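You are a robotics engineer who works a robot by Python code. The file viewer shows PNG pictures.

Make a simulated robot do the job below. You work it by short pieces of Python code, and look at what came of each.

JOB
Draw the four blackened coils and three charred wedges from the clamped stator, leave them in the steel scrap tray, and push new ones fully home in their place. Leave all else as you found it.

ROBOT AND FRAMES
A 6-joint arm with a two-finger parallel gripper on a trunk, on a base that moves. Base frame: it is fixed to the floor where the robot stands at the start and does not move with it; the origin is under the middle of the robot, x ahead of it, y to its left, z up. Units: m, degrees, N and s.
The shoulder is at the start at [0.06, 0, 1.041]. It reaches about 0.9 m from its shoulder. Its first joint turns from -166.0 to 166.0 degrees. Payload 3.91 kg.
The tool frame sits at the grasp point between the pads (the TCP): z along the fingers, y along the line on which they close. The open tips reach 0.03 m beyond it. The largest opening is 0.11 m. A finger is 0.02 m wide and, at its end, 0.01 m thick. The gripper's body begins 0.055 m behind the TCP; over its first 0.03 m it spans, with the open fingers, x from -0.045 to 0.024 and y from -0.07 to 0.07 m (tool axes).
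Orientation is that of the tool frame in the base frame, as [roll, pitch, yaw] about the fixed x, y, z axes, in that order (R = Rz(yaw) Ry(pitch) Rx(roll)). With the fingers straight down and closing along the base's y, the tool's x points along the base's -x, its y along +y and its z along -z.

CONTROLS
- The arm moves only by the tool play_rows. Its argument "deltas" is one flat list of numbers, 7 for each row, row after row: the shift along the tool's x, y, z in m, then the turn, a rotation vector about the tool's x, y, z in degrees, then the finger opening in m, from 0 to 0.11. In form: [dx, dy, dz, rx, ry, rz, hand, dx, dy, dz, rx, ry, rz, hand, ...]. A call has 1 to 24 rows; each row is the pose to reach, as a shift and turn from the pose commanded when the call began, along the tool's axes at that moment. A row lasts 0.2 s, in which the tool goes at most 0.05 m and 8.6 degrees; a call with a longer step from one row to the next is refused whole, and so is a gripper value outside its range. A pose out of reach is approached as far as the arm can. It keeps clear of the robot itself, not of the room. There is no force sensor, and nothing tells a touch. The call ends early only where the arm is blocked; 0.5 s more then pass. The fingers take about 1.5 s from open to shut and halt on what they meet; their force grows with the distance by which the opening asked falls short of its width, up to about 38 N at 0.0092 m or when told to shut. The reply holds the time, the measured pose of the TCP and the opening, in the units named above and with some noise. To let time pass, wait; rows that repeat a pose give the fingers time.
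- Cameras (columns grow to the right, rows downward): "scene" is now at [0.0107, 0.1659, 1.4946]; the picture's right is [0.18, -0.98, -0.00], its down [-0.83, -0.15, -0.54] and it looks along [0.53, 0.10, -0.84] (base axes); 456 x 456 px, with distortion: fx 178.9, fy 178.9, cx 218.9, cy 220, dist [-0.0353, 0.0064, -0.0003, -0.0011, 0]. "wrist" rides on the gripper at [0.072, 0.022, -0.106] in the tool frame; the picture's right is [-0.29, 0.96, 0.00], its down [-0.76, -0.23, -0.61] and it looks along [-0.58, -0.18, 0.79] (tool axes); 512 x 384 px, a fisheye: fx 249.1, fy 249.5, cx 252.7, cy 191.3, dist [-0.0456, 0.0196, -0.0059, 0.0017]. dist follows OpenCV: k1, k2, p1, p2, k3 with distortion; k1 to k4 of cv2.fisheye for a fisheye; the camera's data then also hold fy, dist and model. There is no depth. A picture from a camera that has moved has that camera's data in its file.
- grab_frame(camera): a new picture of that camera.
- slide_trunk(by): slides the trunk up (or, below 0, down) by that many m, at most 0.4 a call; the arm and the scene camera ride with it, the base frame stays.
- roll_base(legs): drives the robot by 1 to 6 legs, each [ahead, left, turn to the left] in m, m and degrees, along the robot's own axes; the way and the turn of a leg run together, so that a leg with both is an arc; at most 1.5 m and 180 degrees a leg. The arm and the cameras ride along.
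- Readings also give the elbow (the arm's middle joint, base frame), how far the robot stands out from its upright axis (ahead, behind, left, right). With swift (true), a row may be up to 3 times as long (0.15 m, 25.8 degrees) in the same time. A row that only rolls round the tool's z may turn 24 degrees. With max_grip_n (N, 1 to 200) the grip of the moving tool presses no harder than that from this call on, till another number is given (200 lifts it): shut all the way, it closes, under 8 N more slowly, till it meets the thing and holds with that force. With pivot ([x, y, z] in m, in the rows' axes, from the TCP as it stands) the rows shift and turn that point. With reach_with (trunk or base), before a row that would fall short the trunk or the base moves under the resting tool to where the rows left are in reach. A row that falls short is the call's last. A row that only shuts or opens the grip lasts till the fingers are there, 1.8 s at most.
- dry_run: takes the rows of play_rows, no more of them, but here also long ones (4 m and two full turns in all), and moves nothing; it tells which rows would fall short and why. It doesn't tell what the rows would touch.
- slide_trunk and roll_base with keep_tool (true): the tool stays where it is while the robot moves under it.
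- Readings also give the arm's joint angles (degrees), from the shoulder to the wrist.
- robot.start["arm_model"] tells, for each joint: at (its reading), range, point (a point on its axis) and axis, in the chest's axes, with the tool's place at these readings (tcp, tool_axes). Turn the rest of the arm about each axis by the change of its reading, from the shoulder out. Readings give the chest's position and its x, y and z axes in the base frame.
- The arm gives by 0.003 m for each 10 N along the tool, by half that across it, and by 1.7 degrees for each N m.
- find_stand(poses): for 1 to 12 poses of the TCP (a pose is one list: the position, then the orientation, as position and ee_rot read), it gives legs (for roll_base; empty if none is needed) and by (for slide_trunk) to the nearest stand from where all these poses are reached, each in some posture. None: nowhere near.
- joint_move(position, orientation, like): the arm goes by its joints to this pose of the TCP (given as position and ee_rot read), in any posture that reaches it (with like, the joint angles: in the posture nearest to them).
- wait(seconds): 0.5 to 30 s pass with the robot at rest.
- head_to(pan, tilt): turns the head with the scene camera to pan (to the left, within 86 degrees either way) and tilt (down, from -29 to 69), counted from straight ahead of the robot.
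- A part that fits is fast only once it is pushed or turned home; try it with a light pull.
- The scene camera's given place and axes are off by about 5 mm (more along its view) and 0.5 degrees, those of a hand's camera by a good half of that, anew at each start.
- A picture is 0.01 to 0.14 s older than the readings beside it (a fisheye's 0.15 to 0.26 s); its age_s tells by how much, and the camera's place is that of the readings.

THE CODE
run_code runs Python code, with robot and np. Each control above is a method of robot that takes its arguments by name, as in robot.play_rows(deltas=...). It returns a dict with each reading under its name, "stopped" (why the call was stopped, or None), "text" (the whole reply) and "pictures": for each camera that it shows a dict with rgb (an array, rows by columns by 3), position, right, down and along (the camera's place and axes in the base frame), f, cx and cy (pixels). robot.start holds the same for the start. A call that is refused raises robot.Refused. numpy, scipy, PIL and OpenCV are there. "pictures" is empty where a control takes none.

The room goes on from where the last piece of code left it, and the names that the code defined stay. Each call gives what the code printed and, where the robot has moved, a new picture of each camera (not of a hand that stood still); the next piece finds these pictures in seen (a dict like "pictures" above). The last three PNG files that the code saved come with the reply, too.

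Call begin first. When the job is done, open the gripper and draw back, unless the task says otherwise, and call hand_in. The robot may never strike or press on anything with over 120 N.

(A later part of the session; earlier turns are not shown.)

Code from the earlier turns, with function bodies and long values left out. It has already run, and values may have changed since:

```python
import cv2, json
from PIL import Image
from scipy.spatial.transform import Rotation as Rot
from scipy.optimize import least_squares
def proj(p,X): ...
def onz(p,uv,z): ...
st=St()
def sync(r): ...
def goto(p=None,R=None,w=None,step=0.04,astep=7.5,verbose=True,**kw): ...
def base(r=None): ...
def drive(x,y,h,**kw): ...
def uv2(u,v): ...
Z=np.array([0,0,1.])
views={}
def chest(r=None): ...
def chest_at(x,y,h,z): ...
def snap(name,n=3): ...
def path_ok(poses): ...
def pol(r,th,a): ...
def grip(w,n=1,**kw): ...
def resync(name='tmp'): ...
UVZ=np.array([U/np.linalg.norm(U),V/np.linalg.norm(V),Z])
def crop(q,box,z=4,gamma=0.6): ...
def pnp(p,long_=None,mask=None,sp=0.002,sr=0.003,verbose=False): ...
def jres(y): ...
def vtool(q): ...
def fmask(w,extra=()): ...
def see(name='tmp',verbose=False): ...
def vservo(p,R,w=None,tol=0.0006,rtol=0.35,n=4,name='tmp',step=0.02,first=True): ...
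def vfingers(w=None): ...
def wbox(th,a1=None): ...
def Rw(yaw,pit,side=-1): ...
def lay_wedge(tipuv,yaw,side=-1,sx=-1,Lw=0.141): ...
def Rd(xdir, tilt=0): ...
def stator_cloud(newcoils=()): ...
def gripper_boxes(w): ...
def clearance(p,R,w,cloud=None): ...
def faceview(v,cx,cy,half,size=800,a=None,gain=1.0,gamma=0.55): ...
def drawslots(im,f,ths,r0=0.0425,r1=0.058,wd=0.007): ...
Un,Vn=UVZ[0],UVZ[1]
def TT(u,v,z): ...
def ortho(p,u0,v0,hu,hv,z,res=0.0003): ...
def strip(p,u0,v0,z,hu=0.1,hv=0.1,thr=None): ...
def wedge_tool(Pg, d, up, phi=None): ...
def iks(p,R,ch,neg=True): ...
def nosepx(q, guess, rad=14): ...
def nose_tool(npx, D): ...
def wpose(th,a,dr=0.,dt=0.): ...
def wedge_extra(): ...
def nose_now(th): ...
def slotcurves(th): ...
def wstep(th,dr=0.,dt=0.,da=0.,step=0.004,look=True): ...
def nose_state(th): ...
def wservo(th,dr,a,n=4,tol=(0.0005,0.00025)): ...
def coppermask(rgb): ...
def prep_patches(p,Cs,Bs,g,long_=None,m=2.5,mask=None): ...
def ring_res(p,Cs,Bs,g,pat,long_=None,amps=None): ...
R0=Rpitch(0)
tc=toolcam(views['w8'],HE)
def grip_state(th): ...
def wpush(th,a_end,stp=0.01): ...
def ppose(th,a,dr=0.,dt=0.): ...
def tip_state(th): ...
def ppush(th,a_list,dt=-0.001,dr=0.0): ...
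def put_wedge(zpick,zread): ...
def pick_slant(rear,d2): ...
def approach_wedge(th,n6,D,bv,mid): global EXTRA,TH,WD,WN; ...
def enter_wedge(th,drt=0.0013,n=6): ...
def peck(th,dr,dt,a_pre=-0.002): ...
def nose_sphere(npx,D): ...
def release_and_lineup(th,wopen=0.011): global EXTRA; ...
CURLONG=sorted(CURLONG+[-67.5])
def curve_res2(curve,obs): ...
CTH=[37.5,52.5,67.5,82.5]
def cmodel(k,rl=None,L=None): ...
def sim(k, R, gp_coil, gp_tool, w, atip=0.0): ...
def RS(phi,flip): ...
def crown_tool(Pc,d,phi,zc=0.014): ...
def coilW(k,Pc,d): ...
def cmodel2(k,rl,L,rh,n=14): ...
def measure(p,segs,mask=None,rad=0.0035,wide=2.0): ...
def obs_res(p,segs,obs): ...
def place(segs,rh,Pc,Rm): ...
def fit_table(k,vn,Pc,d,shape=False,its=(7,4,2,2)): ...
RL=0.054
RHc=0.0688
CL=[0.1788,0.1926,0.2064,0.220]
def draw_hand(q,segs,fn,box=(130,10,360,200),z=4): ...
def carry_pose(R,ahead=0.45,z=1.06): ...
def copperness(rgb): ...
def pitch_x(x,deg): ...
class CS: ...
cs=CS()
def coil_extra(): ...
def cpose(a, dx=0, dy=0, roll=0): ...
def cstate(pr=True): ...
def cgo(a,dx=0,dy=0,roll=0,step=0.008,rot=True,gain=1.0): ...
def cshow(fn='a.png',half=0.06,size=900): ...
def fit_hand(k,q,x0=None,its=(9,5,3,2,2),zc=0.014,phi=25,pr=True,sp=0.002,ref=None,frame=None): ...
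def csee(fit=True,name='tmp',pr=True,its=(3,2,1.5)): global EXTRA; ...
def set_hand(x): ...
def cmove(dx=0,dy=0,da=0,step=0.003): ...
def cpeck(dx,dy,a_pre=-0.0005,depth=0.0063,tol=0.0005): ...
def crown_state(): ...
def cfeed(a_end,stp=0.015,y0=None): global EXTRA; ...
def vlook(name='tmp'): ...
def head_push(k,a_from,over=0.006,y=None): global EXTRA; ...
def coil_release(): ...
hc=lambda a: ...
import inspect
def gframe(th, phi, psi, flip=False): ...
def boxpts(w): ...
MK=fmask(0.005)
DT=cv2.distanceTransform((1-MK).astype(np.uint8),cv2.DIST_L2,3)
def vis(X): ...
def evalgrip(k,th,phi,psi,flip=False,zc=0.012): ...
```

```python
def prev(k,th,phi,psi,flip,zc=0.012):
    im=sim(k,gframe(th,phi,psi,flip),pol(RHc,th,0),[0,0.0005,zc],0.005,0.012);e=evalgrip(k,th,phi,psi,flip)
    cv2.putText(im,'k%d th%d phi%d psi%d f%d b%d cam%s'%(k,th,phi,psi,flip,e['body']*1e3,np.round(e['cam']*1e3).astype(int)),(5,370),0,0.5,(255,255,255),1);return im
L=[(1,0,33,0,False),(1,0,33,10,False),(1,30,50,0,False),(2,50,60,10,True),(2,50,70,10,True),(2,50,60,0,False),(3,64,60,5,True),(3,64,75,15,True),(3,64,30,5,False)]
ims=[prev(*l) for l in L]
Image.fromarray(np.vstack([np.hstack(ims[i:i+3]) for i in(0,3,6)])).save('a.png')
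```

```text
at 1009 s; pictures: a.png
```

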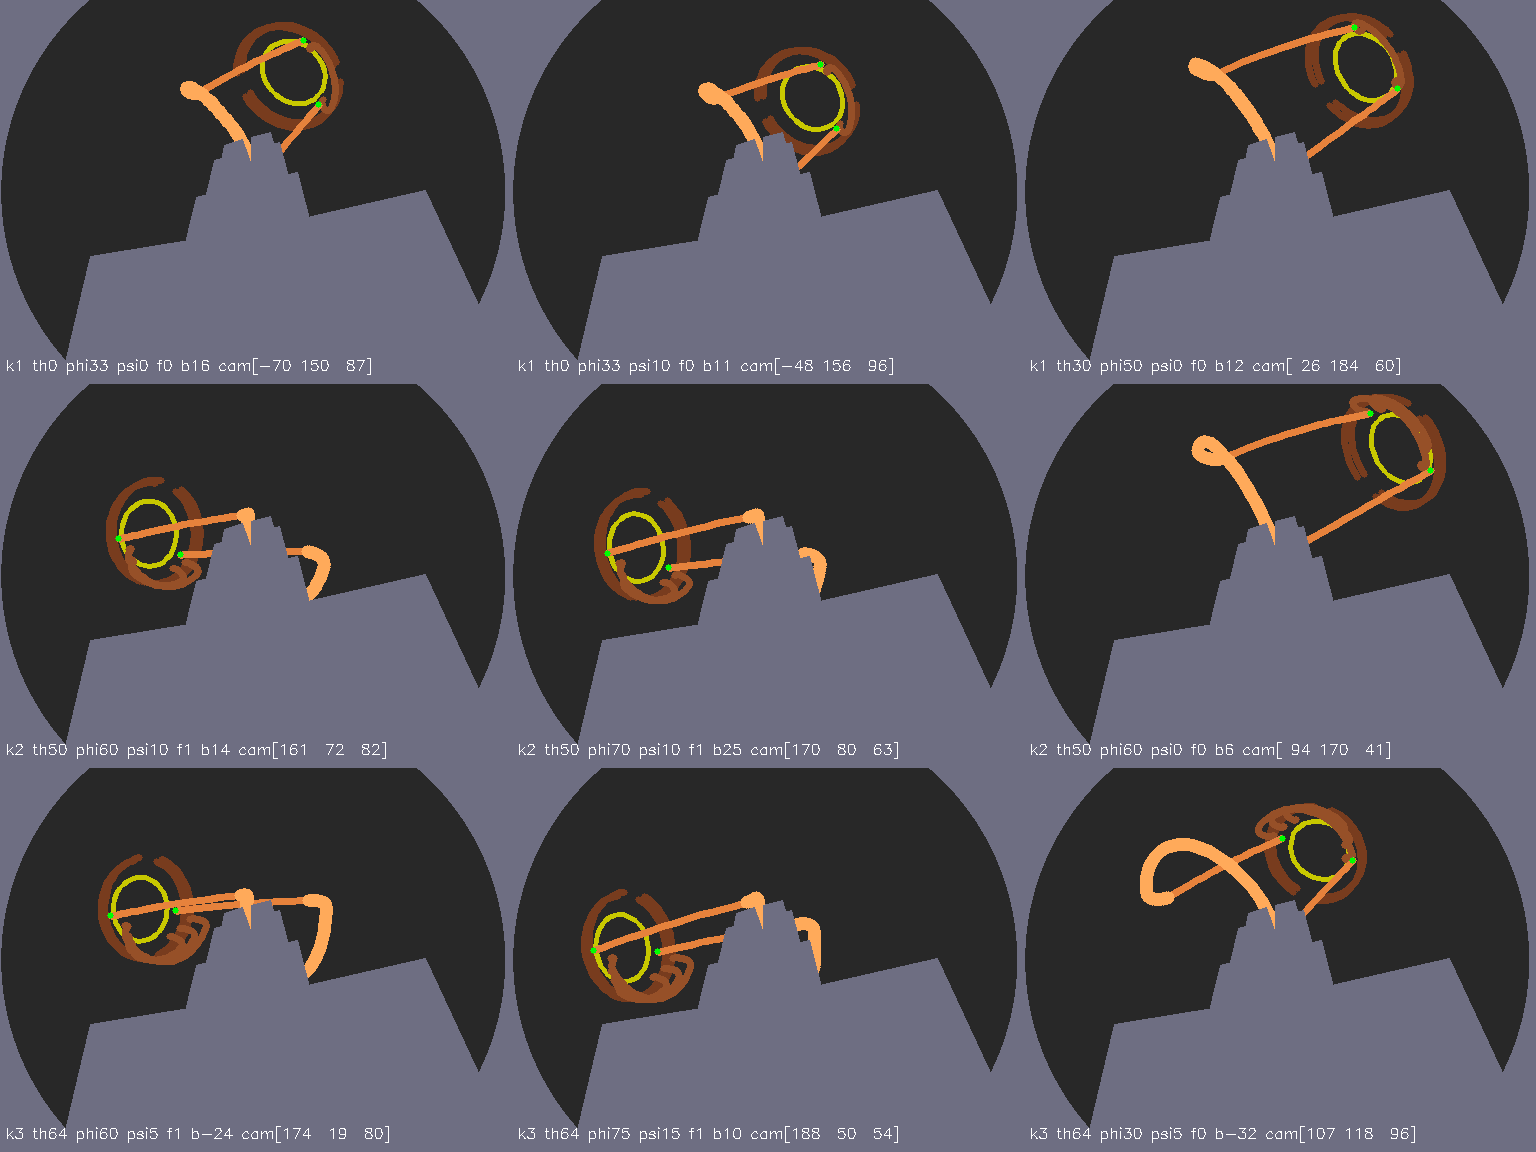

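```python
EXTRA=[]
p=carry_pose(R0,0.48,1.08);print(path_ok([(p,R0)]))
goto(p,R0,w=0.05)
drive(*uv2(1.48,-0.58),165)
drive(*uv2(0.7,-0.58),165)
drive(*uv2(-0.03,-0.58),165)
print(UVZ@np.r_[base()[:2],0])
```

```text
[  4.3  45.3   0.  133.5  -5.2 -89.7  90.8]
min |j5| 75.6
True
t=1010.8 pos=[ 1.0466 -0.0041  1.08  ] rot=[  89.5    0.1 -105.2] w=0.0498 j=[5.0, 45.2, 0.0, 133.6, -6.1, -89.5, 90.6] stop=None err [2.4 1.6 0. ]
t=1015.5 pos=[ 0.8249 -0.8377  1.078 ] rot=[  89.3   -0.3 -102.7] w=0.0498 j=[2.4, 45.2, 0.0, 133.7, -3.4, -89.6, 90.4] stop=None [  1.294   -0.9539 166.5   ]
t=1020.0 pos=[ 0.068  -0.5983  1.0777] rot=[  89.3   -0.3 -104.8] w=0.0498 j=[2.4, 45.2, 0.0, 133.7, -3.4, -89.6, 90.4] stop=None [  0.5274  -0.737  164.2   ]
t=1024.2 pos=[-0.6313 -0.4234  1.0786] rot=[  89.3   -0.4 -104. ] w=0.0498 j=[2.4, 45.2, 0.0, 133.7, -3.4, -89.6, 90.4] stop=None [ -0.1689  -0.5539 165.2   ]
[-0.0226 -0.5786  0.    ]
at 1024 s; pictures: scene, wrist
```

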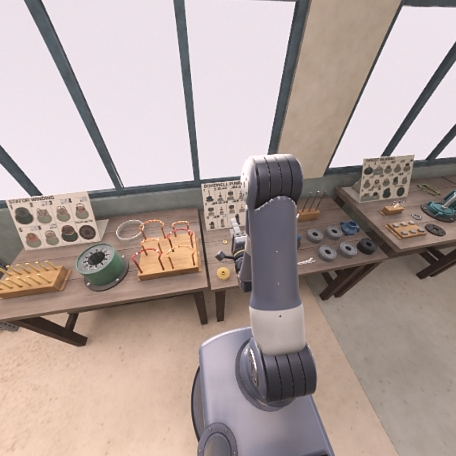

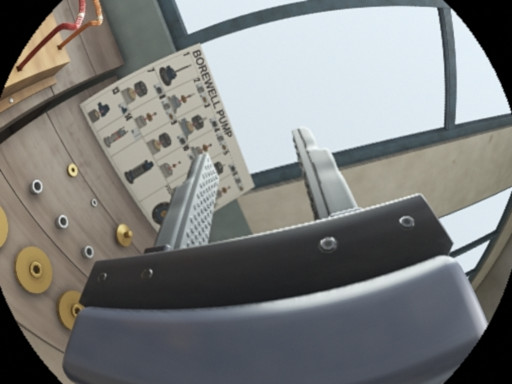

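```python
sc=seen['scene']
for uv,z in(((5,321),0.78),((200,292),0.78),((380,255),0.78),((205,322),0.0),((84,345),0.0)):
    print(uv,UVZ@onz(sc,np.array(uv,float),z))
print(st.last['text'])
Image.fromarray(sc['rgb']).resize((1140,1140),Image.BICUBIC).save('a.png')
```

```text
(5, 321) [-0.4218 -1.5769  0.78  ]
(200, 292) [-0.4095 -0.7401  0.78  ]
(380, 255) [-0.4295  0.2702  0.78  ]
(205, 322) [-0.4939 -0.7491  0.    ]
(84, 345) [-0.4881 -1.6761  0.    ]
t: 1024.2
position: [-0.6313, -0.4234, 1.0786]
ee_rot: [89.3, -0.4, -104.0]
width: 0.0498
joint angles: [2.4, 45.2, 0.0, 133.7, -3.4, -89.6, 90.4]
elbow: [-0.4555, -0.464, 1.415]
trunk travel left (down, up): [-0.575, 0.015]
robot x, y, heading: [-0.1689, -0.5539, 165.2]
stands out: [0.51, 0.296, 0.296, 0.296]
chest position: [-0.172, -0.5519, 1.1343]
chest axes: [[-0.9659, 0.259, -0.0007], [-0.259, -0.9659, -0.0006], [-0.0008, -0.0004, 1.0]]
head pan, tilt: [-9.9, 45.0]
at 1024 s; pictures: a.png
```

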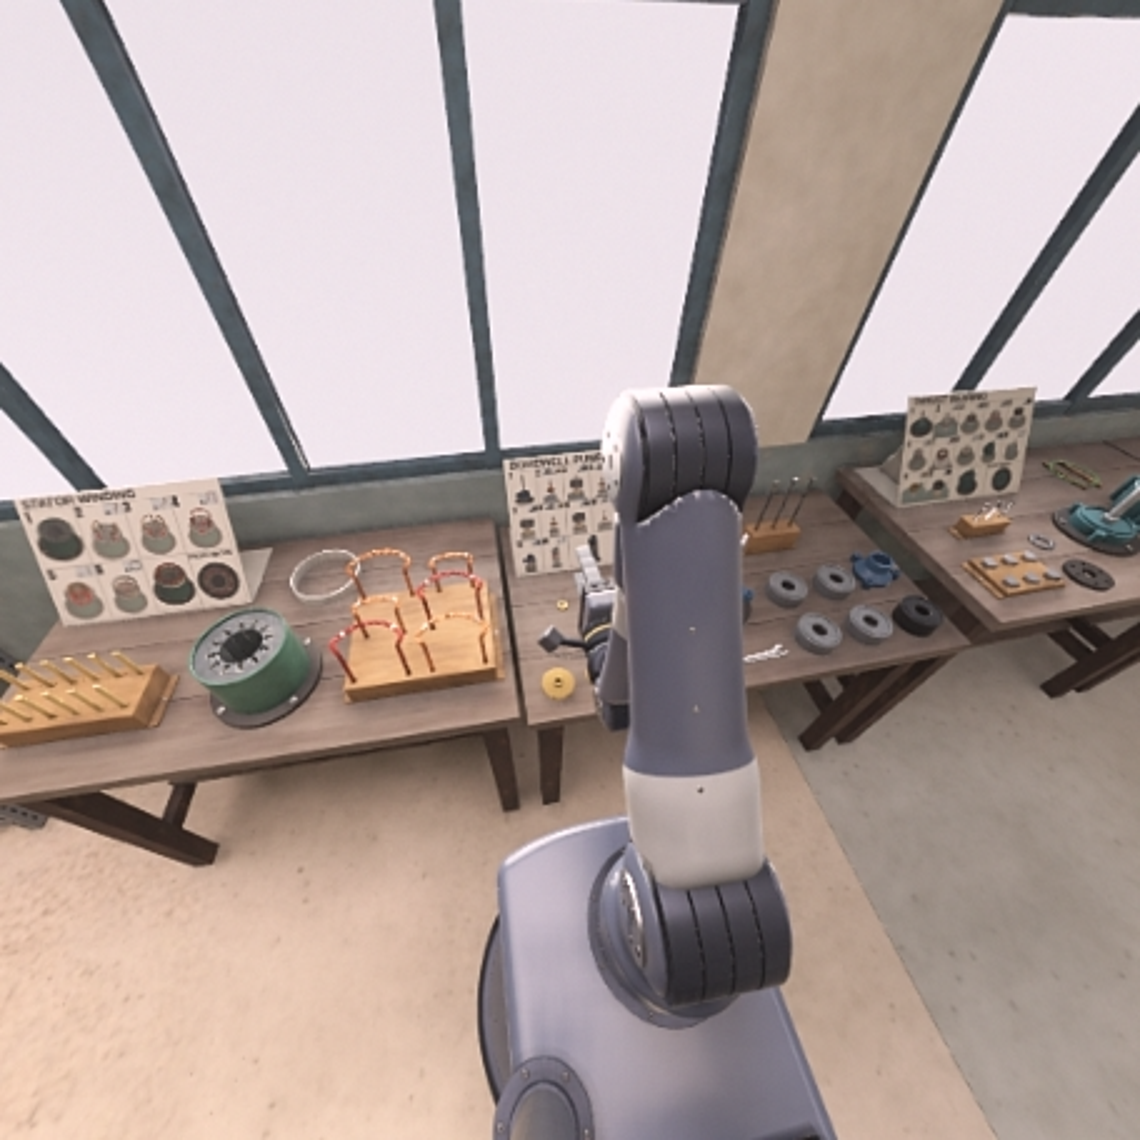

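```python
drive(*uv2(0.08,-0.58),75)
drive(*uv2(0.08,-0.58),-15)
drive(*uv2(-0.01,-0.58),-15)
drive(*uv2(-0.01,0.0),-15)
resync()
print(UVZ@np.r_[base()[:2],0],UVZ@st.p)
```

```text
t=1029.0 pos=[ 0.0505 -0.1177  1.0787] rot=[ 89.3  -0.3 166.9] w=0.0498 j=[2.4, 45.2, 0.0, 133.7, -3.5, -89.6, 90.4] stop=None [-0.0723 -0.5788 75.7   ]
t=1033.4 pos=[ 0.3957 -0.701   1.0789] rot=[89.2 -0.3 77.3] w=0.0498 j=[2.4, 45.2, 0.0, 133.7, -3.5, -89.6, 90.4] stop=None [ -0.0701  -0.5784 -13.9   ]
t=1034.8 pos=[ 0.3075 -0.6903  1.0785] rot=[89.3 -0.4 76.2] w=0.0498 j=[2.4, 45.2, 0.0, 133.7, -3.4, -89.6, 90.4] stop=None [ -0.1586  -0.5629 -14.9   ]
t=1038.1 pos=[ 0.4469 -0.1468  1.0782] rot=[89.3 -0.3 76.5] w=0.0498 j=[2.4, 45.2, 0.0, 133.7, -3.4, -89.6, 90.4] stop=None [ -0.0175  -0.0227 -14.6   ]
[-0.0111 -0.0265  0.    ] [ 0.4701 -0.0272  1.0776]
at 1039 s; pictures: scene, wrist
```

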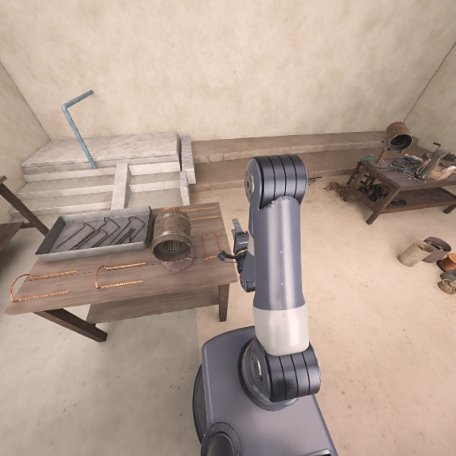

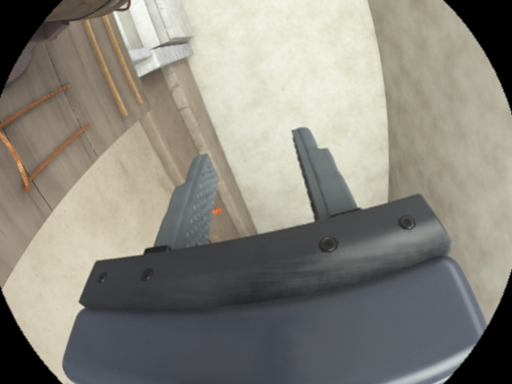

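```python
def cframe(d): return np.array([np.cross(Z,-d),Z,-d]).T
def gtool(Pc,d,th,phi,psi,flip=False,zc=0.012):
    Bc=cframe(d);R=Bc@gframe(th,phi,psi,flip);G_=Pc+Bc@(pol(RHc,th,0)-[0,RHc,0])
    return G_-R@np.array([0,0.0005,zc]),R
Pc=TT(0.533,0.057,0.821);d=Un.copy()
pg,Rg=gtool(Pc,d,0,36,15)
b=base()
for z in(1.135,1.04,0.95):
    print(z,iks(pg,Rg,chest_at(b[0],b[1],b[2],z)),iks(pg,Rg,chest_at(b[0],b[1],b[2],z),False))
p1=pg-Rg[:,2]*0.08+Z*0.03
print(UVZ@p1,path_ok([(TT(0.44,-0.01,0.98),Rg),(p1,Rg),(pg,Rg)]))
```

```text
1.135 {(-4, 71, 106, -13, -53, 101)} set()
1.04 {(-4, 53, 114, -15, -44, 104)} {(-4, 53, 114, 164, 44, -75)}
0.95 {(-4, 37, 116, -22, -30, 112)} {(-4, 37, 116, 158, 30, -67)}
[ 10.2  39.7   0.  131.3 -31.8 -47.6 106.4]
[ -0.5  57.6   0.  124.3 -17.1 -57.3 100. ]
[ -4.1  71.    0.  107.5 -14.2 -54.  101.1]
min |j5| 47.6
[0.4608 0.0332 0.9028] True
at 1039 s; pictures: none, as the robot has not moved
```

```python
r=robot.slide_trunk(by=-0.07);sync(r);resync()
goto(TT(0.46,-0.02,0.97),Rg,w=0.05)
snap('n0')
goto(p1,Rg,w=0.03,step=0.025);snap('n1')
Pc,d,ps,segs=fit_table(1,['n0','n1'],Pc,d,shape=True,its=(9,6,4,2,2))
print(UVZ@d)
ims=[]
for p in ps:
    im=crop(p,(100,0,450,260),2.5,0.8)
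    for X in segs: cv2.polylines(im,[np.round(((proj(p,X)-[100,0]+.5)*2.5-.5)*16).astype(np.int32)],False,(0,255,0),1,cv2.LINE_AA,4)
    ims.append(im)
Image.fromarray(np.hstack(ims)).save('a.png')
```

```text
t=1042.2 pos=[ 0.4375 -0.137   0.9706] rot=[125.2  -8.8  87.6] w=0.0498 j=[11.8, 26.8, 0.0, 127.8, -45.9, -35.0, 122.8] stop=None err [-2.3 -0.8  0.6]
t=1044.6 pos=[ 0.453 -0.083  0.904] rot=[125.2  -8.7  87.6] w=0.0299 j=[-0.7, 41.9, 0.0, 128.1, -20.2, -45.8, 105.0] stop=None err [-1.1  2.   1.2]
n [45, 37] rms 0.28 shape [ 0.8928 -1.2764 -0.5991] crown [0.538  0.057  0.8164] legz 0.7816
widths [[6.6, 6.6, 7.4], [6.5, 6.2, 6.7]]
[0.9998 0.0222 0.    ]
at 1045 s; pictures: scene, wrist, a.png
```

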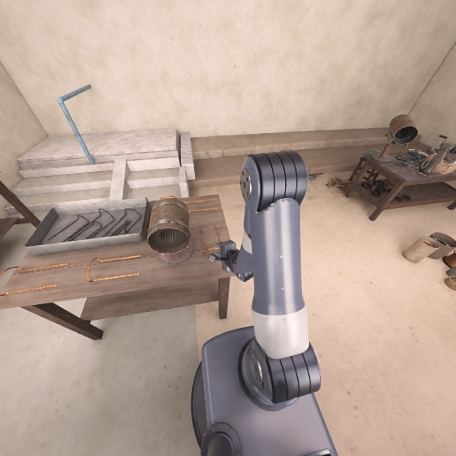

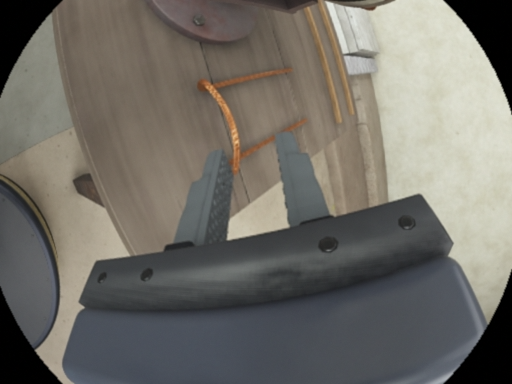

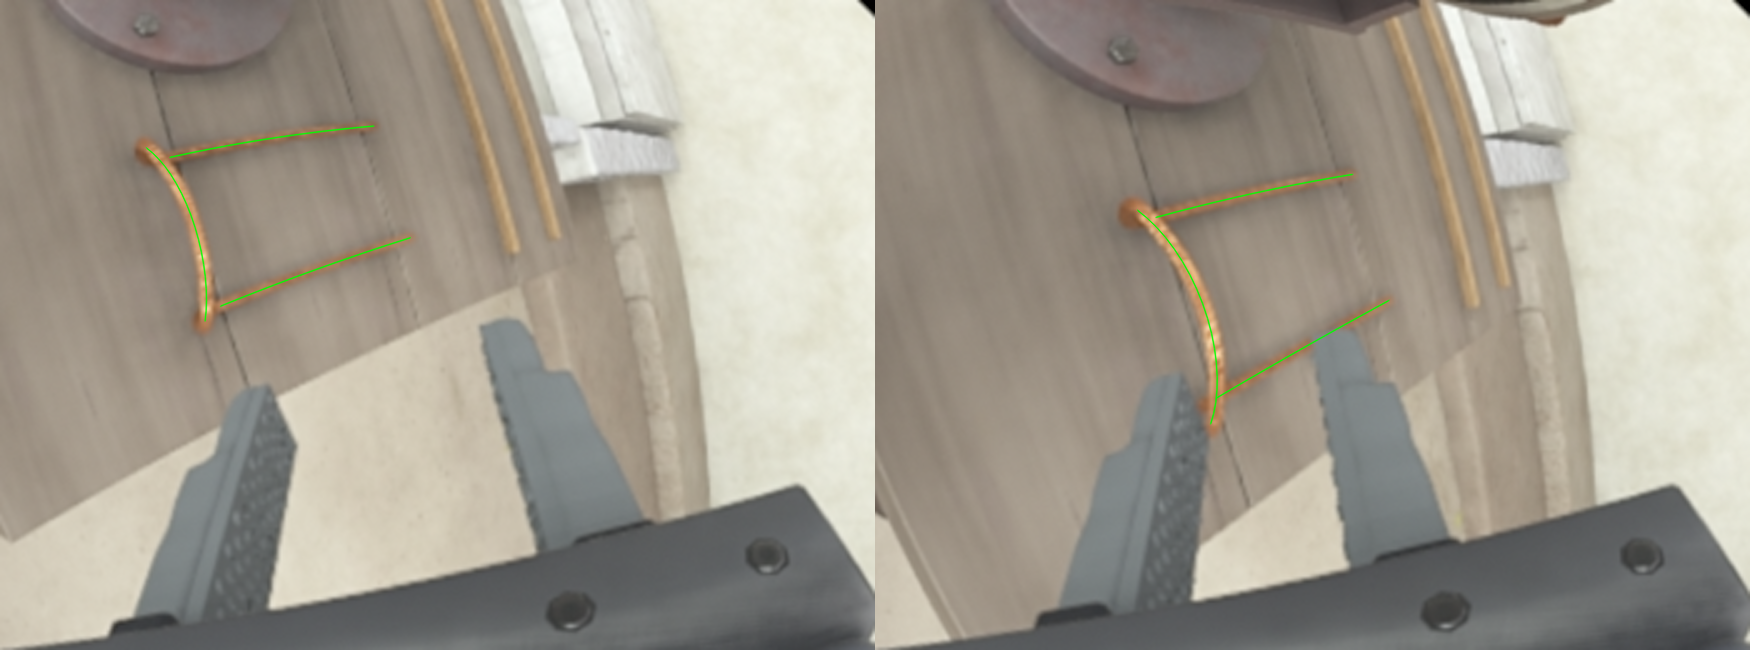

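```python
pg,Rg=gtool(Pc+Z*0.002,d,0,36,15)
goto(pg-Rg[:,2]*0.035,Rg,w=0.022,step=0.015);snap('n2')
Pc,d,ps,segs=fit_table(1,['n0','n1','n2'],Pc,d,shape=True,its=(5,3,2,2))
Pc,d,ps,segs=fit_table(1,['n0','n1','n2'],Pc,d,shape=False,its=(3,2,2))
pg,Rg=gtool(Pc,d,0,36,15)
vp,vR=vtool(ps[-1]);print('crown in tool',(Pc-vp)@vR*1e3,'cmd-vis',(st.p-vp)*1e3, np.round(Rot.from_matrix(st.R@vR.T).as_rotvec(degrees=True),2))
print(evalgrip(1,0,36,15))
p=ps[-1];im=crop(p,(100,0,450,260),3,0.8)
for X in segs: cv2.polylines(im,[np.round(((proj(p,X)-[100,0]+.5)*3-.5)*16).astype(np.int32)],False,(0,255,0),1,cv2.LINE_AA,4)
Image.fromarray(im).save('a.png')
```

```text
t=1046.6 pos=[ 0.4952 -0.0853  0.8443] rot=[124.9  -8.5  88.7] w=0.0220 j=[-2.0, 55.1, 0.0, 118.3, -18.6, -49.4, 103.0] stop=None err [-0.8 -0.5 -0.4]
n [44, 37, 36] rms 0.43 shape [ 0.067  -2.498   0.1222] crown [0.5339 0.0564 0.8216] legz 0.7856
widths [[6.5, 6.6, 7.3], [6.4, 6.1, 6.6], [6.0, 6.1, 6.2]]
n [44, 38, 36] rms 0.52 shape [ 0.3925 -0.1133  0.1017] crown [0.5354 0.0564 0.8205] legz 0.7847
widths [[6.6, 6.6, 7.3], [6.5, 6.1, 6.6], [6.0, 6.2, 6.2]]
crown in tool [ 0.2991  0.6899 42.3143] cmd-vis [-0.966  -0.2638  0.8867] [0.14 0.3  0.  ]
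{'body': np.float64(0.01328504995110568), 'fing': np.float64(0.014449871567101903), 'tv': array([70.6701, 49.4212]), 'lv': (np.float64(1.0), np.float64(0.8125)), 'rv': np.float64(1.0), 'el': np.float64(30.238990563653847), 'cam': array([-0.0371,  0.1631,  0.0943])}
at 1047 s; pictures: scene, wrist, a.png
```

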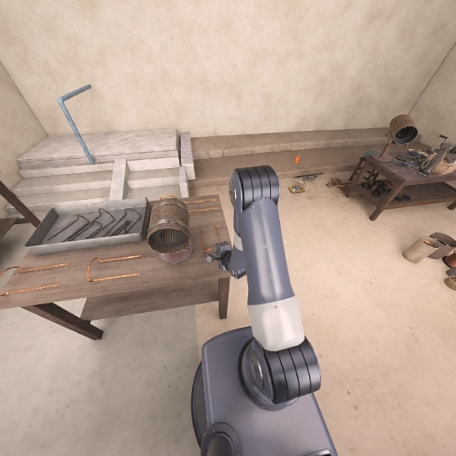

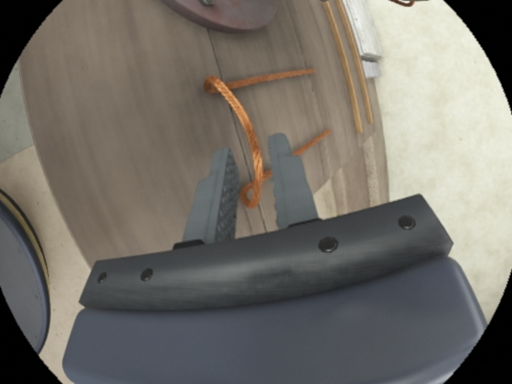

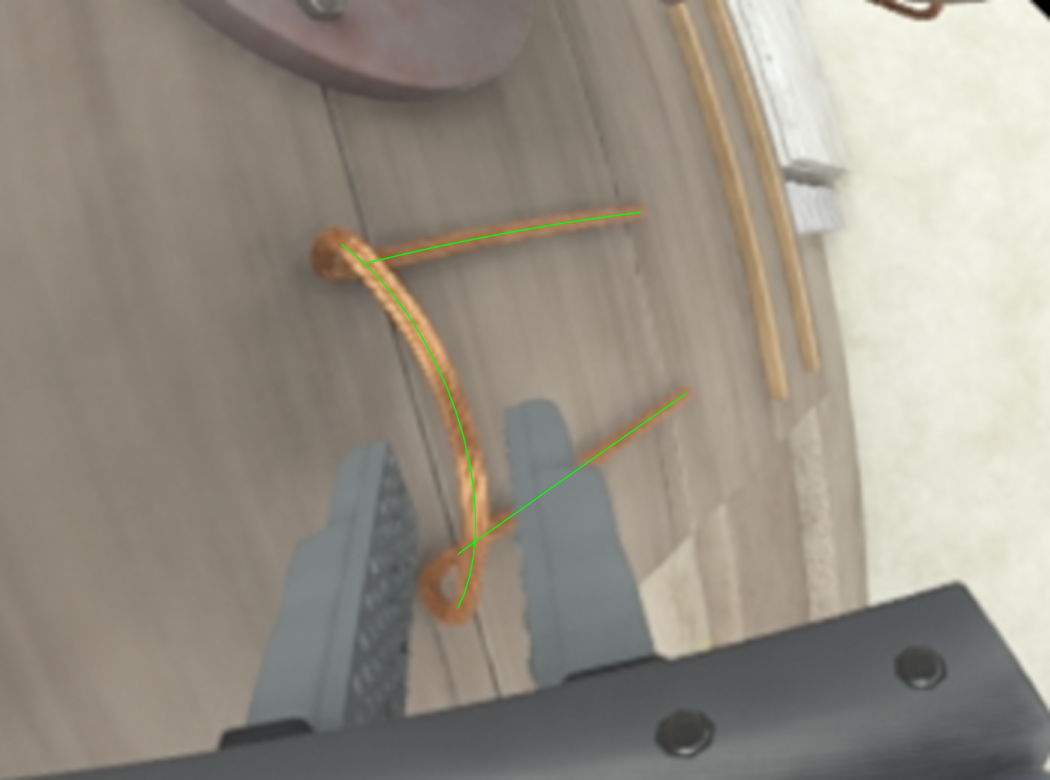

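```python
def hand_pose(x):
    th=np.radians(cs.th);r_=np.array([np.sin(th),np.cos(th),0]);t_=np.array([np.cos(th),-np.sin(th),0])
    Rm=cs.Rg.T@Rot.from_rotvec(t_*x[3]).as_matrix()@Rot.from_rotvec(r_*x[4]+np.array([0,0,x[5]])).as_matrix()
    Pg=np.array([0,0.0005,cs.zc])+x[:3];return Pg+Rm@(np.array([0,RHc,0])-pol(RHc,cs.th,0)),Rm
def hand_segs(x): return place(cmodel2(cs.k,cs.rl,cs.L,RHc),RHc,*hand_pose(x))
def fit_hand2(q,x0=None,its=(9,5,3,2,2),ref=None,pr=True,sgr=None):
    p=dict(tc);p['rgb']=q['rgb'];m=fmask(q['w']);x=np.zeros(6) if x0 is None else np.array(x0)
    mu=np.zeros(6) if ref is None else ref;sg=np.array([0.004,0.001,0.004,0.3,0.2,0.2]) if ref is None else (np.array([0.0003,0.0002,0.0004,0.3,0.004,0.005]) if sgr is None else sgr)
    for wd in its:
        O=measure(p,hand_segs(x),m,wide=wd)
        O=[(a,b,c_,d_,e,(f_ if ref is None else (1.0 if (a<2 and b==0) else f_*(0.5 if a<2 else 0.0)))) for a,b,c_,d_,e,f_ in O]
        f=lambda y:np.r_[obs_res(p,hand_segs(y*1e-3),O),(y*1e-3-mu)/sg]
        o=least_squares(f,x*1e3,loss='soft_l1');x=o.x*1e-3
    if pr and its: print('t',st.last.get('t'),'hand n',[sum(q_[0]==i for q_ in O) for i in range(3)],'tipres',[round(float(r_)*0.4,1) for r_,q_ in zip(o.fun,O) if q_[0]<2 and q_[1]==0],'rms',np.sqrt(np.mean(o.fun**2)).round(2),'pos',np.round(x[:3]*1e3,1),'rot',np.round(np.degrees(x[3:]),2))
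    return x
def set_hand(x):
    cs.x=np.array(x);cs.Pc,cs.Rm=hand_pose(cs.x);cs.segs=hand_segs(cs.x)
def hfit(name='tmp',its=(6,4,3,2,2),ref=None,n=3):
    q=snap(name,n);set_hand(fit_hand2(q,cs.x,its,ref));return q
def start_coil(k,th,phi,psi,flip=False,zc=0.012):
    cs.k=k;cs.th=th;cs.Rg=gframe(th,phi,psi,flip);cs.zc=zc;cs.rl=RL;cs.L=CL[k];cs.ref=None;set_hand(np.zeros(6))
start_coil(1,0,36,15);cs.L=CL[1]-0.0015
off=st.p-vp
goto(pg+off+Z*0.0008,Rg,w=0.02,step=0.008);q=hfit('n3')
grip(0.0,2);q=hfit('n4')
goto(st.p+Z*0.02,step=0.005);q=hfit('n5')
robot.wait(seconds=5);q=hfit('n6')
draw_hand(q,cs.segs,'a.png',box=(130,10,400,200))
```

```text
t=1048.4 pos=[ 0.5198 -0.0821  0.8289] rot=[124.9  -8.5  88.7] w=0.0199 j=[-3.7, 58.2, 0.0, 113.2, -17.3, -47.4, 103.5] stop=None err [-1.3  0.4  0.3]
t 1048.9 hand n [13, 6, 10] tipres [-0.0, -0.0] rms 0.57 pos [-0.8 -0.7 -1.9] rot [-0.39 -0.04 -0.23]
width 0.0058
t 1050.3 hand n [13, 8, 6] tipres [-0.0, -0.1] rms 0.34 pos [-0.5  0.6 -1.3] rot [-0.51 -0.41 -0.92]
t=1051.6 pos=[ 0.5212 -0.0817  0.851 ] rot=[125.2  -8.6  88.6] w=0.0058 j=[-3.6, 54.3, 0.0, 114.2, -18.3, -44.3, 104.9] stop=None err [0.1 0.8 2.4]
t 1052.1 hand n [13, 8, 6] tipres [-0.0, -0.1] rms 0.31 pos [-0.5  0.6 -1.2] rot [-0.44 -0.44 -1.06]
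t 1057.6 hand n [13, 8, 6] tipres [-0.0, -0.1] rms 0.33 pos [-0.6  0.6 -1.4] rot [-0.62 -0.45 -1.2 ]
at 1058 s; pictures: scene, wrist, a.png
```

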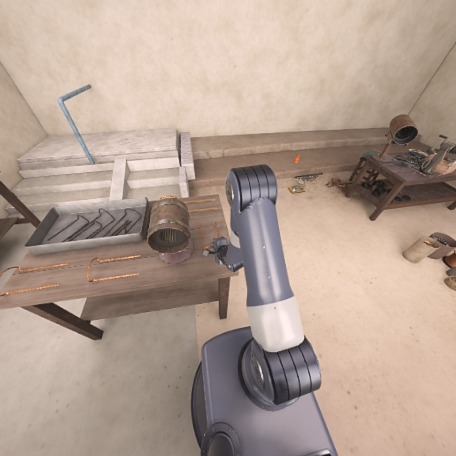

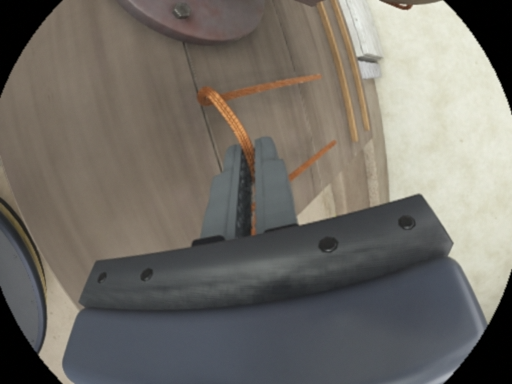

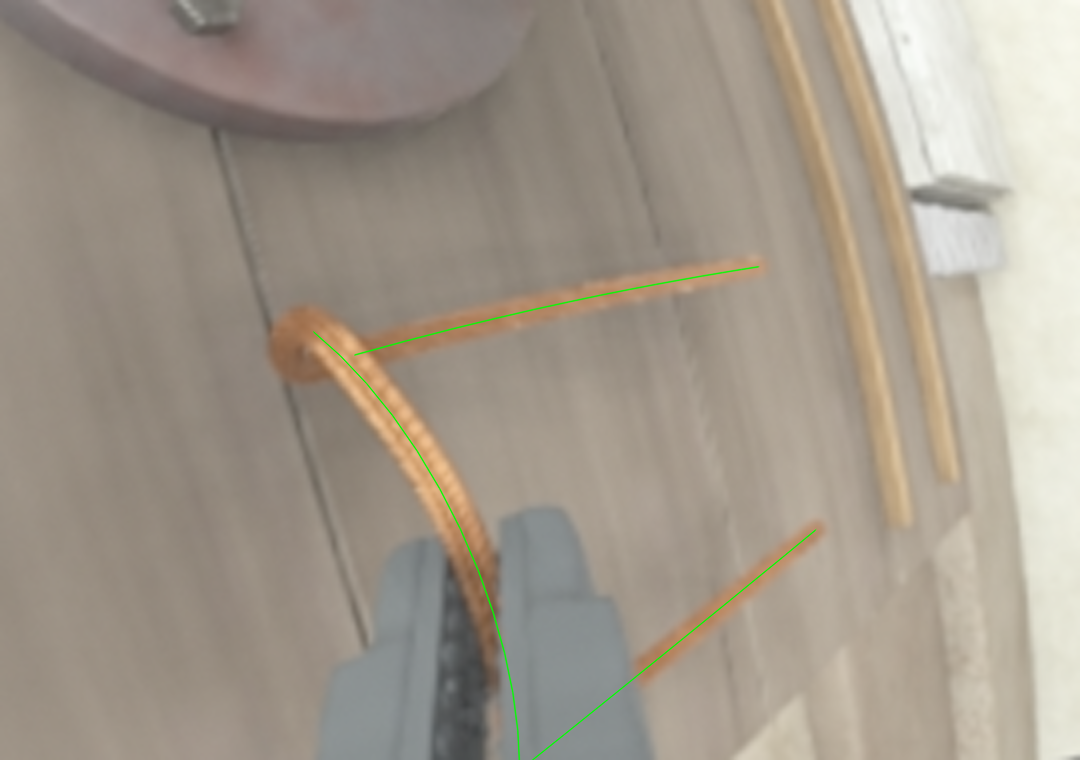

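```python
cs.ref=cs.x.copy()
goto(st.p-Vn*0.05+Z*0.04,step=0.015)
goto(TT(0.47,-0.03,1.08),step=0.025)
q=hfit('n7')
for u,v,z in((1.48,0.24,1.135),(1.48,0.30,1.135),(1.42,0.24,1.135),(1.42,0.15,1.135),(1.48,0.24,0.9)):
    ch=chest_at(*uv2(u,v),165,z)
    print(u,v,z,[(iks(*cpose(a),ch),iks(*cpose(a),ch,False)) for a in(0.05,-0.125)])
```

```text
t=1058.9 pos=[ 0.5082 -0.1294  0.8909] rot=[125.1  -8.7  88.6] w=0.0058 j=[5.4, 46.8, 0.0, 115.9, -32.1, -40.1, 111.6] stop=None err [-0.2  1.4  2.3]
t=1061.1 pos=[ 0.4454 -0.1462  1.0814] rot=[125.   -8.7  88.6] w=0.0058 j=[13.5, 8.0, 0.0, 120.3, -92.2, -26.3, 173.1] stop=None err [-1.6  2.2  1.4]
t 1061.6 hand n [13, 8, 4] tipres [0.1, 0.0] rms 0.54 pos [-0.2  0.2  0.3] rot [-0.49 -0.56 -0.34]
1.48 0.24 1.135 [({(8, 37, 115, -43, -33, 122)}, {(8, 37, 114, 136, 33, -57)}), ({(5, 52, 79, -74, -20, 159)}, {(5, 52, 79, 106, 20, -20)})]
1.48 0.3 1.135 [({(-1, 36, 115, -27, -30, 114)}, {(-1, 36, 115, 152, 30, -65)}), ({(-1, 51, 80, -62, -15, 152)}, {(-1, 51, 80, 117, 15, -27)})]
1.42 0.24 1.135 [({(10, 32, 125, -40, -38, 116)}, {(10, 32, 125, 140, 38, -63)}), ({(6, 46, 92, -59, -24, 142)}, {(6, 46, 92, 120, 24, -37)})]
1.42 0.15 1.135 [({(28, 35, 120, -63, -42, 126)}, {(28, 35, 120, 116, 41, -53)}), ({(17, 48, 88, -77, -30, 153)}, {(17, 48, 88, 102, 30, -26)})]
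1.48 0.24 0.9 [({(8, 7, 100, -128, -28, -143)}, {(8, 7, 100, 51, 28, 36)}), ({(5, 33, 66, -141, -32, -128)}, {(5, 33, 66, 39, 32, 51)})]
at 1062 s; pictures: scene, wrist
```

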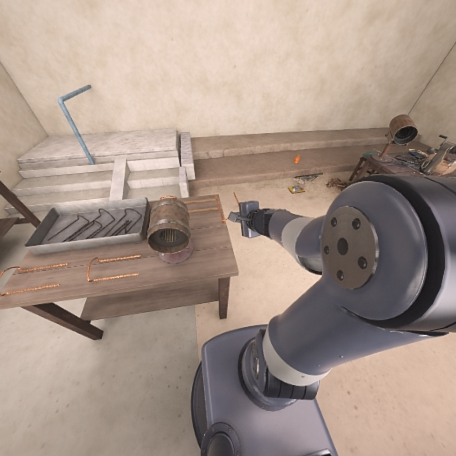

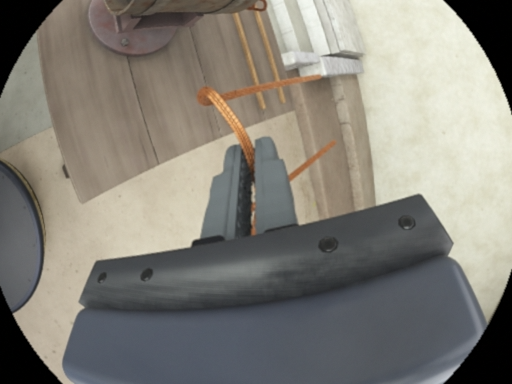

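```python
r=robot.slide_trunk(by=0.075);sync(r);resync()
goto(st.p-Z*0.075,step=0.02)
drive(*uv2(0.0,-0.6),-15)
drive(*uv2(0.8,-0.6),-15)
b=base();r=robot.roll_base(legs=[[0,0,-90.],[0,0,float(-(90+(b[2]+15)))]]);sync(r);print(base())
drive(*uv2(1.5,-0.6),165)
resync();q=hfit('n8');draw_hand(q,cs.segs,'a.png',box=(130,10,400,200))
```

```text
t=1064.8 pos=[ 0.4469 -0.1462  1.0789] rot=[125.1  -8.6  88.7] w=0.0058 j=[13.3, 21.0, 0.0, 124.8, -59.8, -30.7, 136.6] stop=None err [ 0.2  1.  -1.6]
t=1068.3 pos=[ 0.3044 -0.7256  1.0789] rot=[125.1  -8.6  87.7] w=0.0058 j=[13.3, 20.9, 0.0, 124.8, -60.0, -30.6, 136.8] stop=None [ -0.1557  -0.596  -15.5   ]
t=1072.8 pos=[ 1.0734 -0.9053  1.08  ] rot=[125.1  -8.7  88.3] w=0.0058 j=[13.3, 20.9, 0.0, 124.8, -60.0, -30.6, 136.8] stop=None [  0.6098  -0.7775 -14.9   ]
[  0.6113  -0.7759 162.1   ]
t=1085.1 pos=[ 0.8546 -0.8404  1.0789] rot=[125.1  -8.6 -90.5] w=0.0058 j=[13.3, 20.9, 0.0, 124.8, -59.9, -30.5, 136.8] stop=None [  1.3198  -0.9575 166.5   ]
t 1086.1 hand n [13, 8, 3] tipres [-0.0, -0.1] rms 0.44 pos [-0.9  1.  -0.3] rot [-1.15 -0.13 -0.62]
at 1086 s; pictures: scene, wrist, a.png
```

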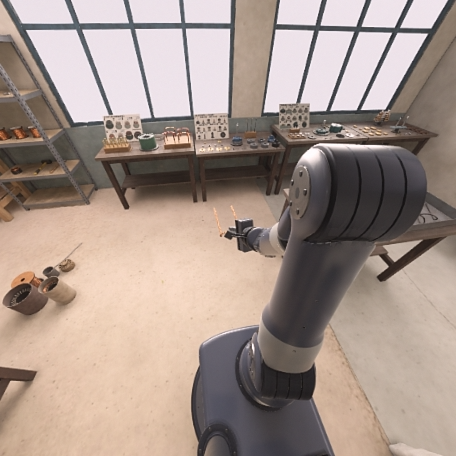

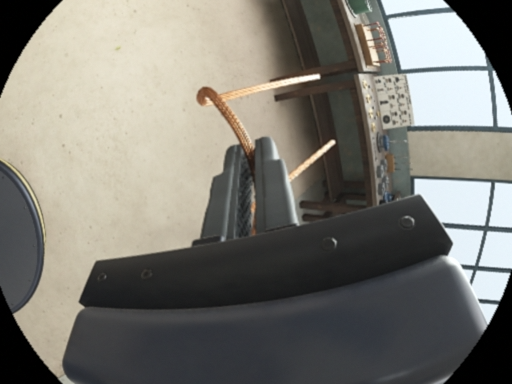

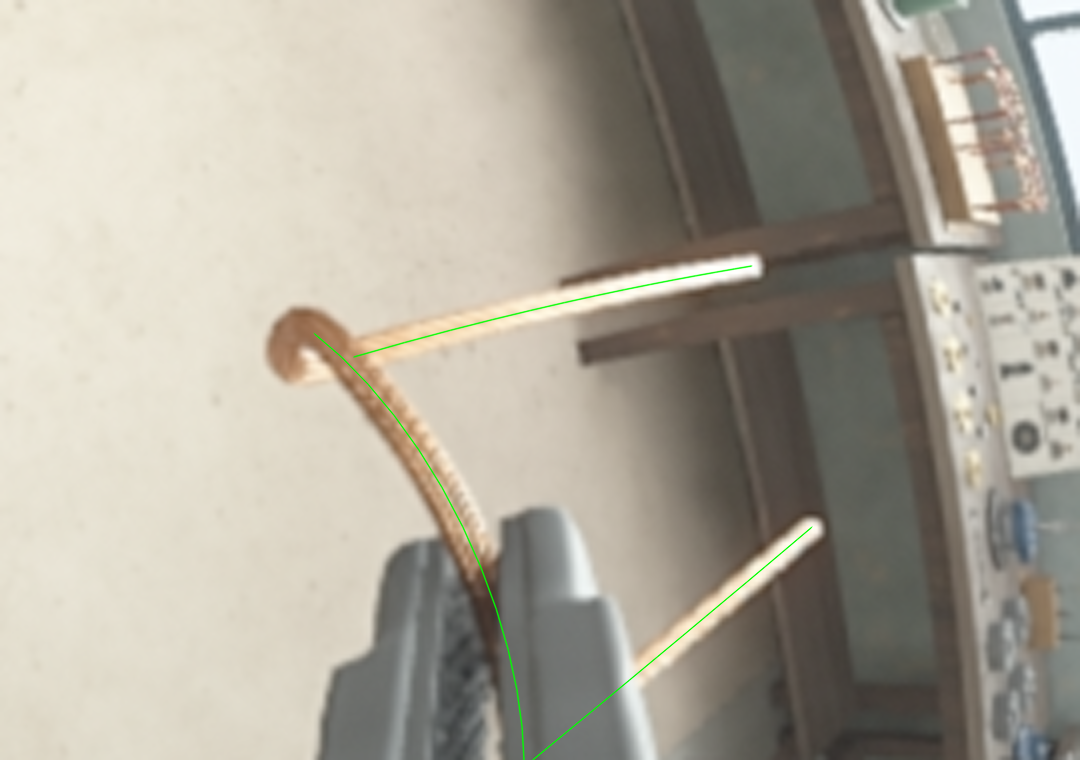

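```python
set_hand(cs.ref)
drive(*uv2(1.52,0.26),165);resync()
print(UVZ@np.r_[base()[:2],0],UVZ@st.p)
p,R=cpose(0.09,0,0.002);print(UVZ@p)
p0=p+Z*(st.p[2]-p[2])
print(path_ok([(p0,R),(p,R),cpose(0.0),cpose(-0.125)]))
```

```text
t=1090.8 pos=[ 1.0609 -0.0233  1.0814] rot=[125.2  -8.6 -91. ] w=0.0058 j=[15.3, 21.4, 0.0, 124.5, -62.5, -32.0, 138.1] stop=None [  1.5254  -0.1446 166.    ]
[1.5121 0.2476 0.    ] [1.0323 0.2462 1.0798]
[0.9735 0.2386 1.0207]
[ 10.3  27.3   0.  115.7 -55.1 -27.4 135.7]
[ 10.2  37.5   0.  116.4 -41.2 -34.7 119.8]
[  8.3  44.5   0.   99.3 -50.6 -27.  132.5]
[  6.7  56.6   0.   71.8 -82.2 -19.4 167.9]
min |j5| 19.4
True
at 1091 s; pictures: scene, wrist
```

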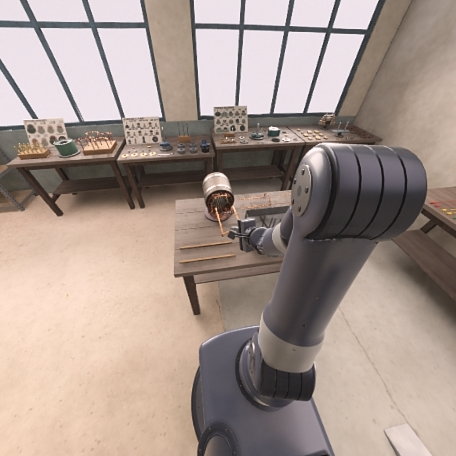

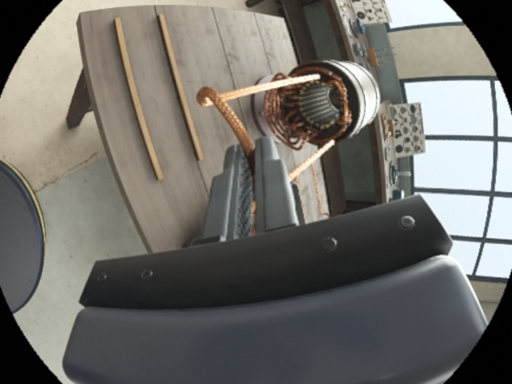

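```python
drive(*uv2(1.44,0.26),165);resync()
p,R=cpose(0.09,0,0.002);p0=p+Z*(st.p[2]-p[2])
goto(p0,R,step=0.02,verbose=False);goto(p,R,step=0.015)
def csee(fit=True,name='tmp',pr=True,its=(3,2,1.5)):
    global EXTRA
    q=snap(name,3)
    if fit: set_hand(fit_hand2(q,cs.x,its,cs.ref,pr))
    EXTRA=coil_extra();v=pnp(q,CURLONG,fmask(q['w'],EXTRA));views[name+'_v']=v;st.v=v;st.vp,st.vR=vtool(v);return cstate()
csee(False);cgo(0.05,0,0.001);csee(False,'n9')
x=fit_hand2(views['n9'],cs.x,(3,2,1.5),cs.ref)
cshow('a.png',0.075,1000)
```

```text
t=1092.7 pos=[0.9962 0.0142 1.0797] rot=[125.1  -8.6 -91.9] w=0.0058 j=[15.3, 21.5, 0.0, 124.5, -62.4, -32.0, 138.0] stop=None [  1.4602  -0.1174 165.    ]
t=1095.9 pos=[ 1.0034 -0.0153  1.022 ] rot=[124.   -7.4 -92.7] w=0.0058 j=[9.0, 32.7, 0.0, 129.8, -34.2, -41.4, 111.1] stop=None err [1.2 1.3 1.3]
Traceback (most recent call last):
  File "code137", line 9, in <module>
    csee(False);cgo(0.05,0,0.001);csee(False,'n9')
    ~~~~^^^^^^^
  File "code137", line 8, in csee
    EXTRA=coil_extra();v=pnp(q,CURLONG,fmask(q['w'],EXTRA));views[name+'_v']=v;st.v=v;st.vp,st.vR=vtool(v);return cstate()
                         ~~~^^^^^^^^^^^^^^^^^^^^^^^^^^^^^^^
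  File "code47", line 43, in pnp
    pat=prep_patches(adj(p0,x[:3],x[3:]),C,B,G,long_,m,mask)
  File "code74", line 10, in prep_patches
    uv=proj(p,boxpts(t,a0,a1,g)@Bs.T+Cs);lo=np.floor(uv.min(0)-m-1).astype(int);hi=np.ceil(uv.max(0)+m+1).astype(int)
              ~~~~~~^^^^^^^^^^^
TypeError: boxpts() takes 1 positional argument but 4 were given
at 1096 s; pictures: scene, wrist
```

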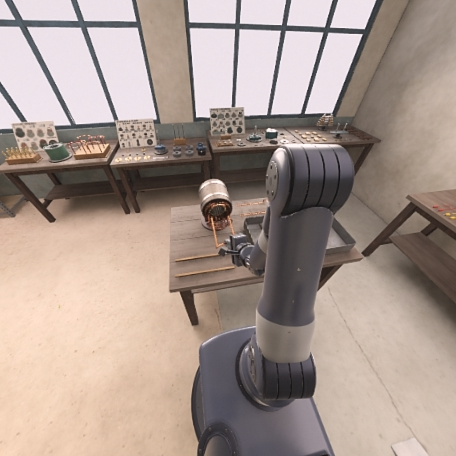

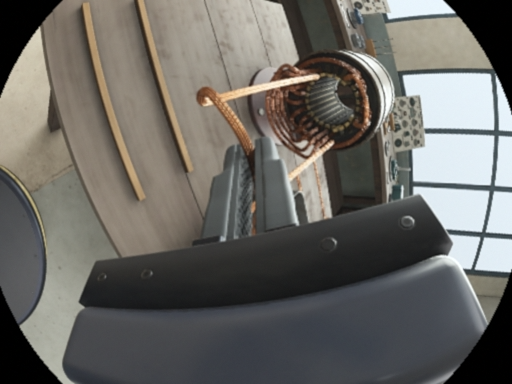

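```python
import linecache,re
keys=sorted([k for k in linecache.cache if re.fullmatch(r'code\d+',k)],key=lambda k:int(k[4:]))
def boxpts(th,a0,a1,g):
    er=pol(1,th,0);et=pol(1,th+90,0)
    return np.array([er*(g['rw']+i*g['wr']/2)+et*j*g['wt']/2+[0,0,a] for i in(-1,1) for j in(-1,1) for a in(a0,a1)])
def gboxpts(w): return [np.array([[x,y,z] for x in b[0] for y in b[1] for z in b[2]]) for b in gripper_boxes(w)]
exec(inspect.getsource(evalgrip).replace('boxpts(0.016)','gboxpts(0.016)'))
csee(False);cgo(0.05,0,0.001);csee(False,'n9')
x=fit_hand2(views['n9'],cs.x,(3,2,1.5),cs.ref)
cshow('a.png',0.075,1000)
```

```text
tips L [-0.2  0.6 95.6] R [ 0.6  0.4 95.7] | mid [ 0.2  0.5 95.6] | pitch -0.33 yaw -0.08 roll -0.13 | droop -0.62 rc [1.6 1.5 0.8]
  tips L [ 2.3 -0.9 49. ] R [ 3.1 -0.9 49.1] | mid [ 2.7 -0.9 49.1] | pitch -0.10 yaw -0.05 roll 0.03 | droop -0.62 rc [3.4 0.7 0.6]
t 1099.0 hand n [6, 5, 4] tipres [-0.4, 0.2] rms 0.73 pos [-0.5  0.6 -1.4] rot [-1.43 -0.4  -1.07]
at 1099 s; pictures: scene, wrist, a.png
```

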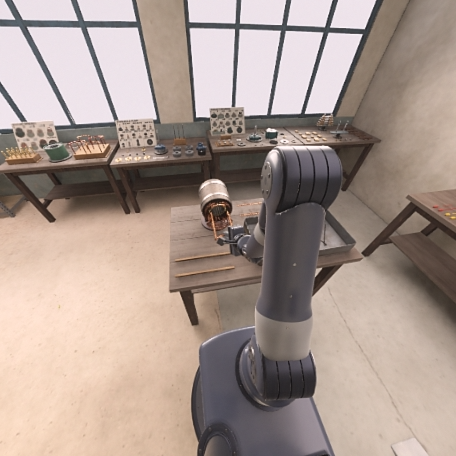

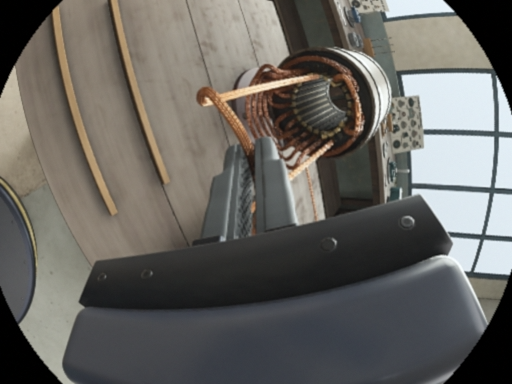

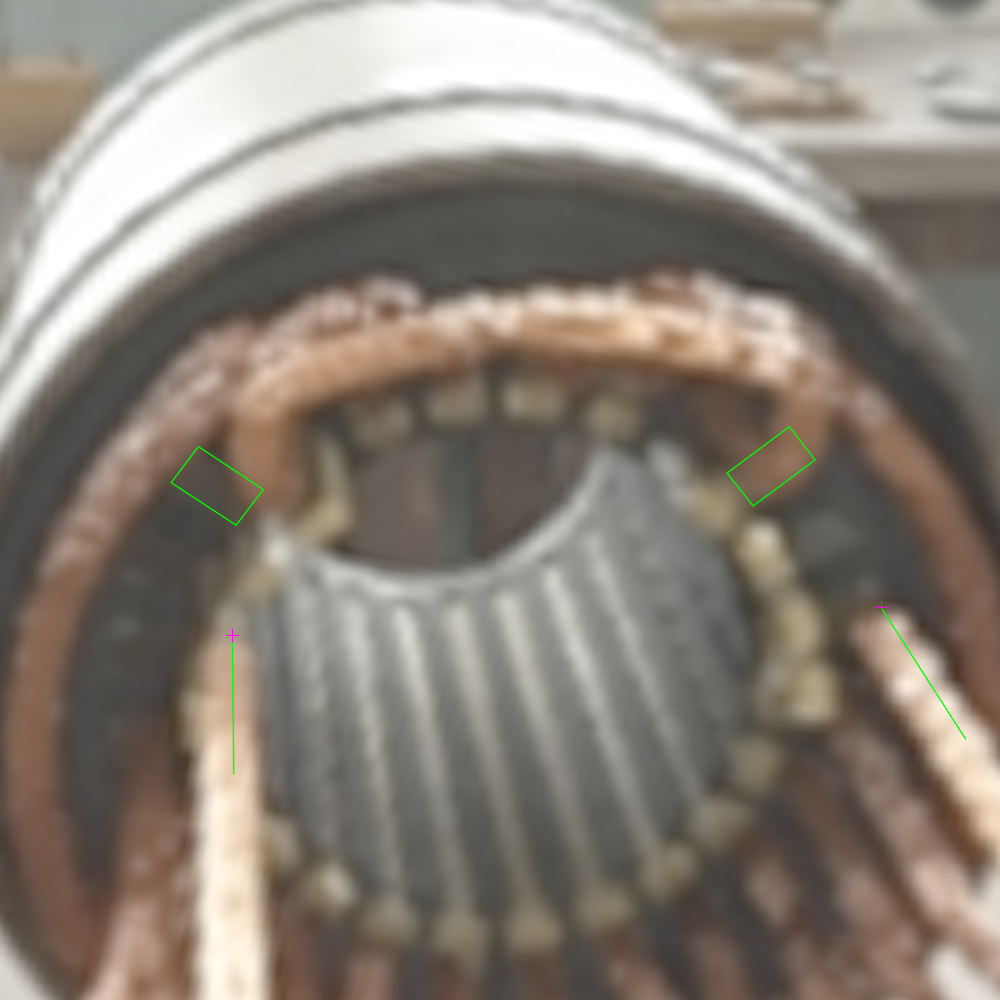

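```python
csee();cgo(0.035,0,0.0005);csee(name='n10');cshow('a.png',0.075,800)
cgo(0.015,0,0.0003,rot=False);csee(name='n11');cshow('b.png',0.075,800)
```

```text
t 1099.5 hand n [6, 5, 4] tipres [-0.3, 0.3] rms 0.59 pos [-0.5  0.6 -1.4] rot [-1.48 -0.37 -1.1 ]
  tips L [ 2.  -3.5 50.2] R [ 2.8 -3.3 50.3] | mid [ 2.4 -3.4 50.2] | pitch -0.92 yaw -0.06 roll 0.15 | droop -1.48 rc [3.4 0.8 0.6]
t 1101.4 hand n [7, 6, 4] tipres [-0.1, 0.2] rms 0.56 pos [-0.5  0.6 -1.4] rot [-1.47 -0.32 -1.16]
  tips L [-1.2  0.4 35.7] R [-0.4  0.5 35.3] | mid [-0.8  0.5 35.5] | pitch 0.16 yaw 0.30 roll 0.02 | droop -1.47 rc [ 2.9 -0.3 -0.2]
t 1102.8 hand n [7, 6, 2] tipres [-0.2] rms 0.63 pos [-0.6  0.6 -1.5] rot [-2.17 -0.38 -1.05]
  tips L [-0.1 -1.6 18.2] R [ 0.7 -1.3 17.9] | mid [ 0.3 -1.4 18.1] | pitch -0.58 yaw 0.20 roll 0.18 | droop -2.17 rc [ 4.3 -0.4 -0.4]
at 1103 s; pictures: scene, wrist, a.png, b.png
```

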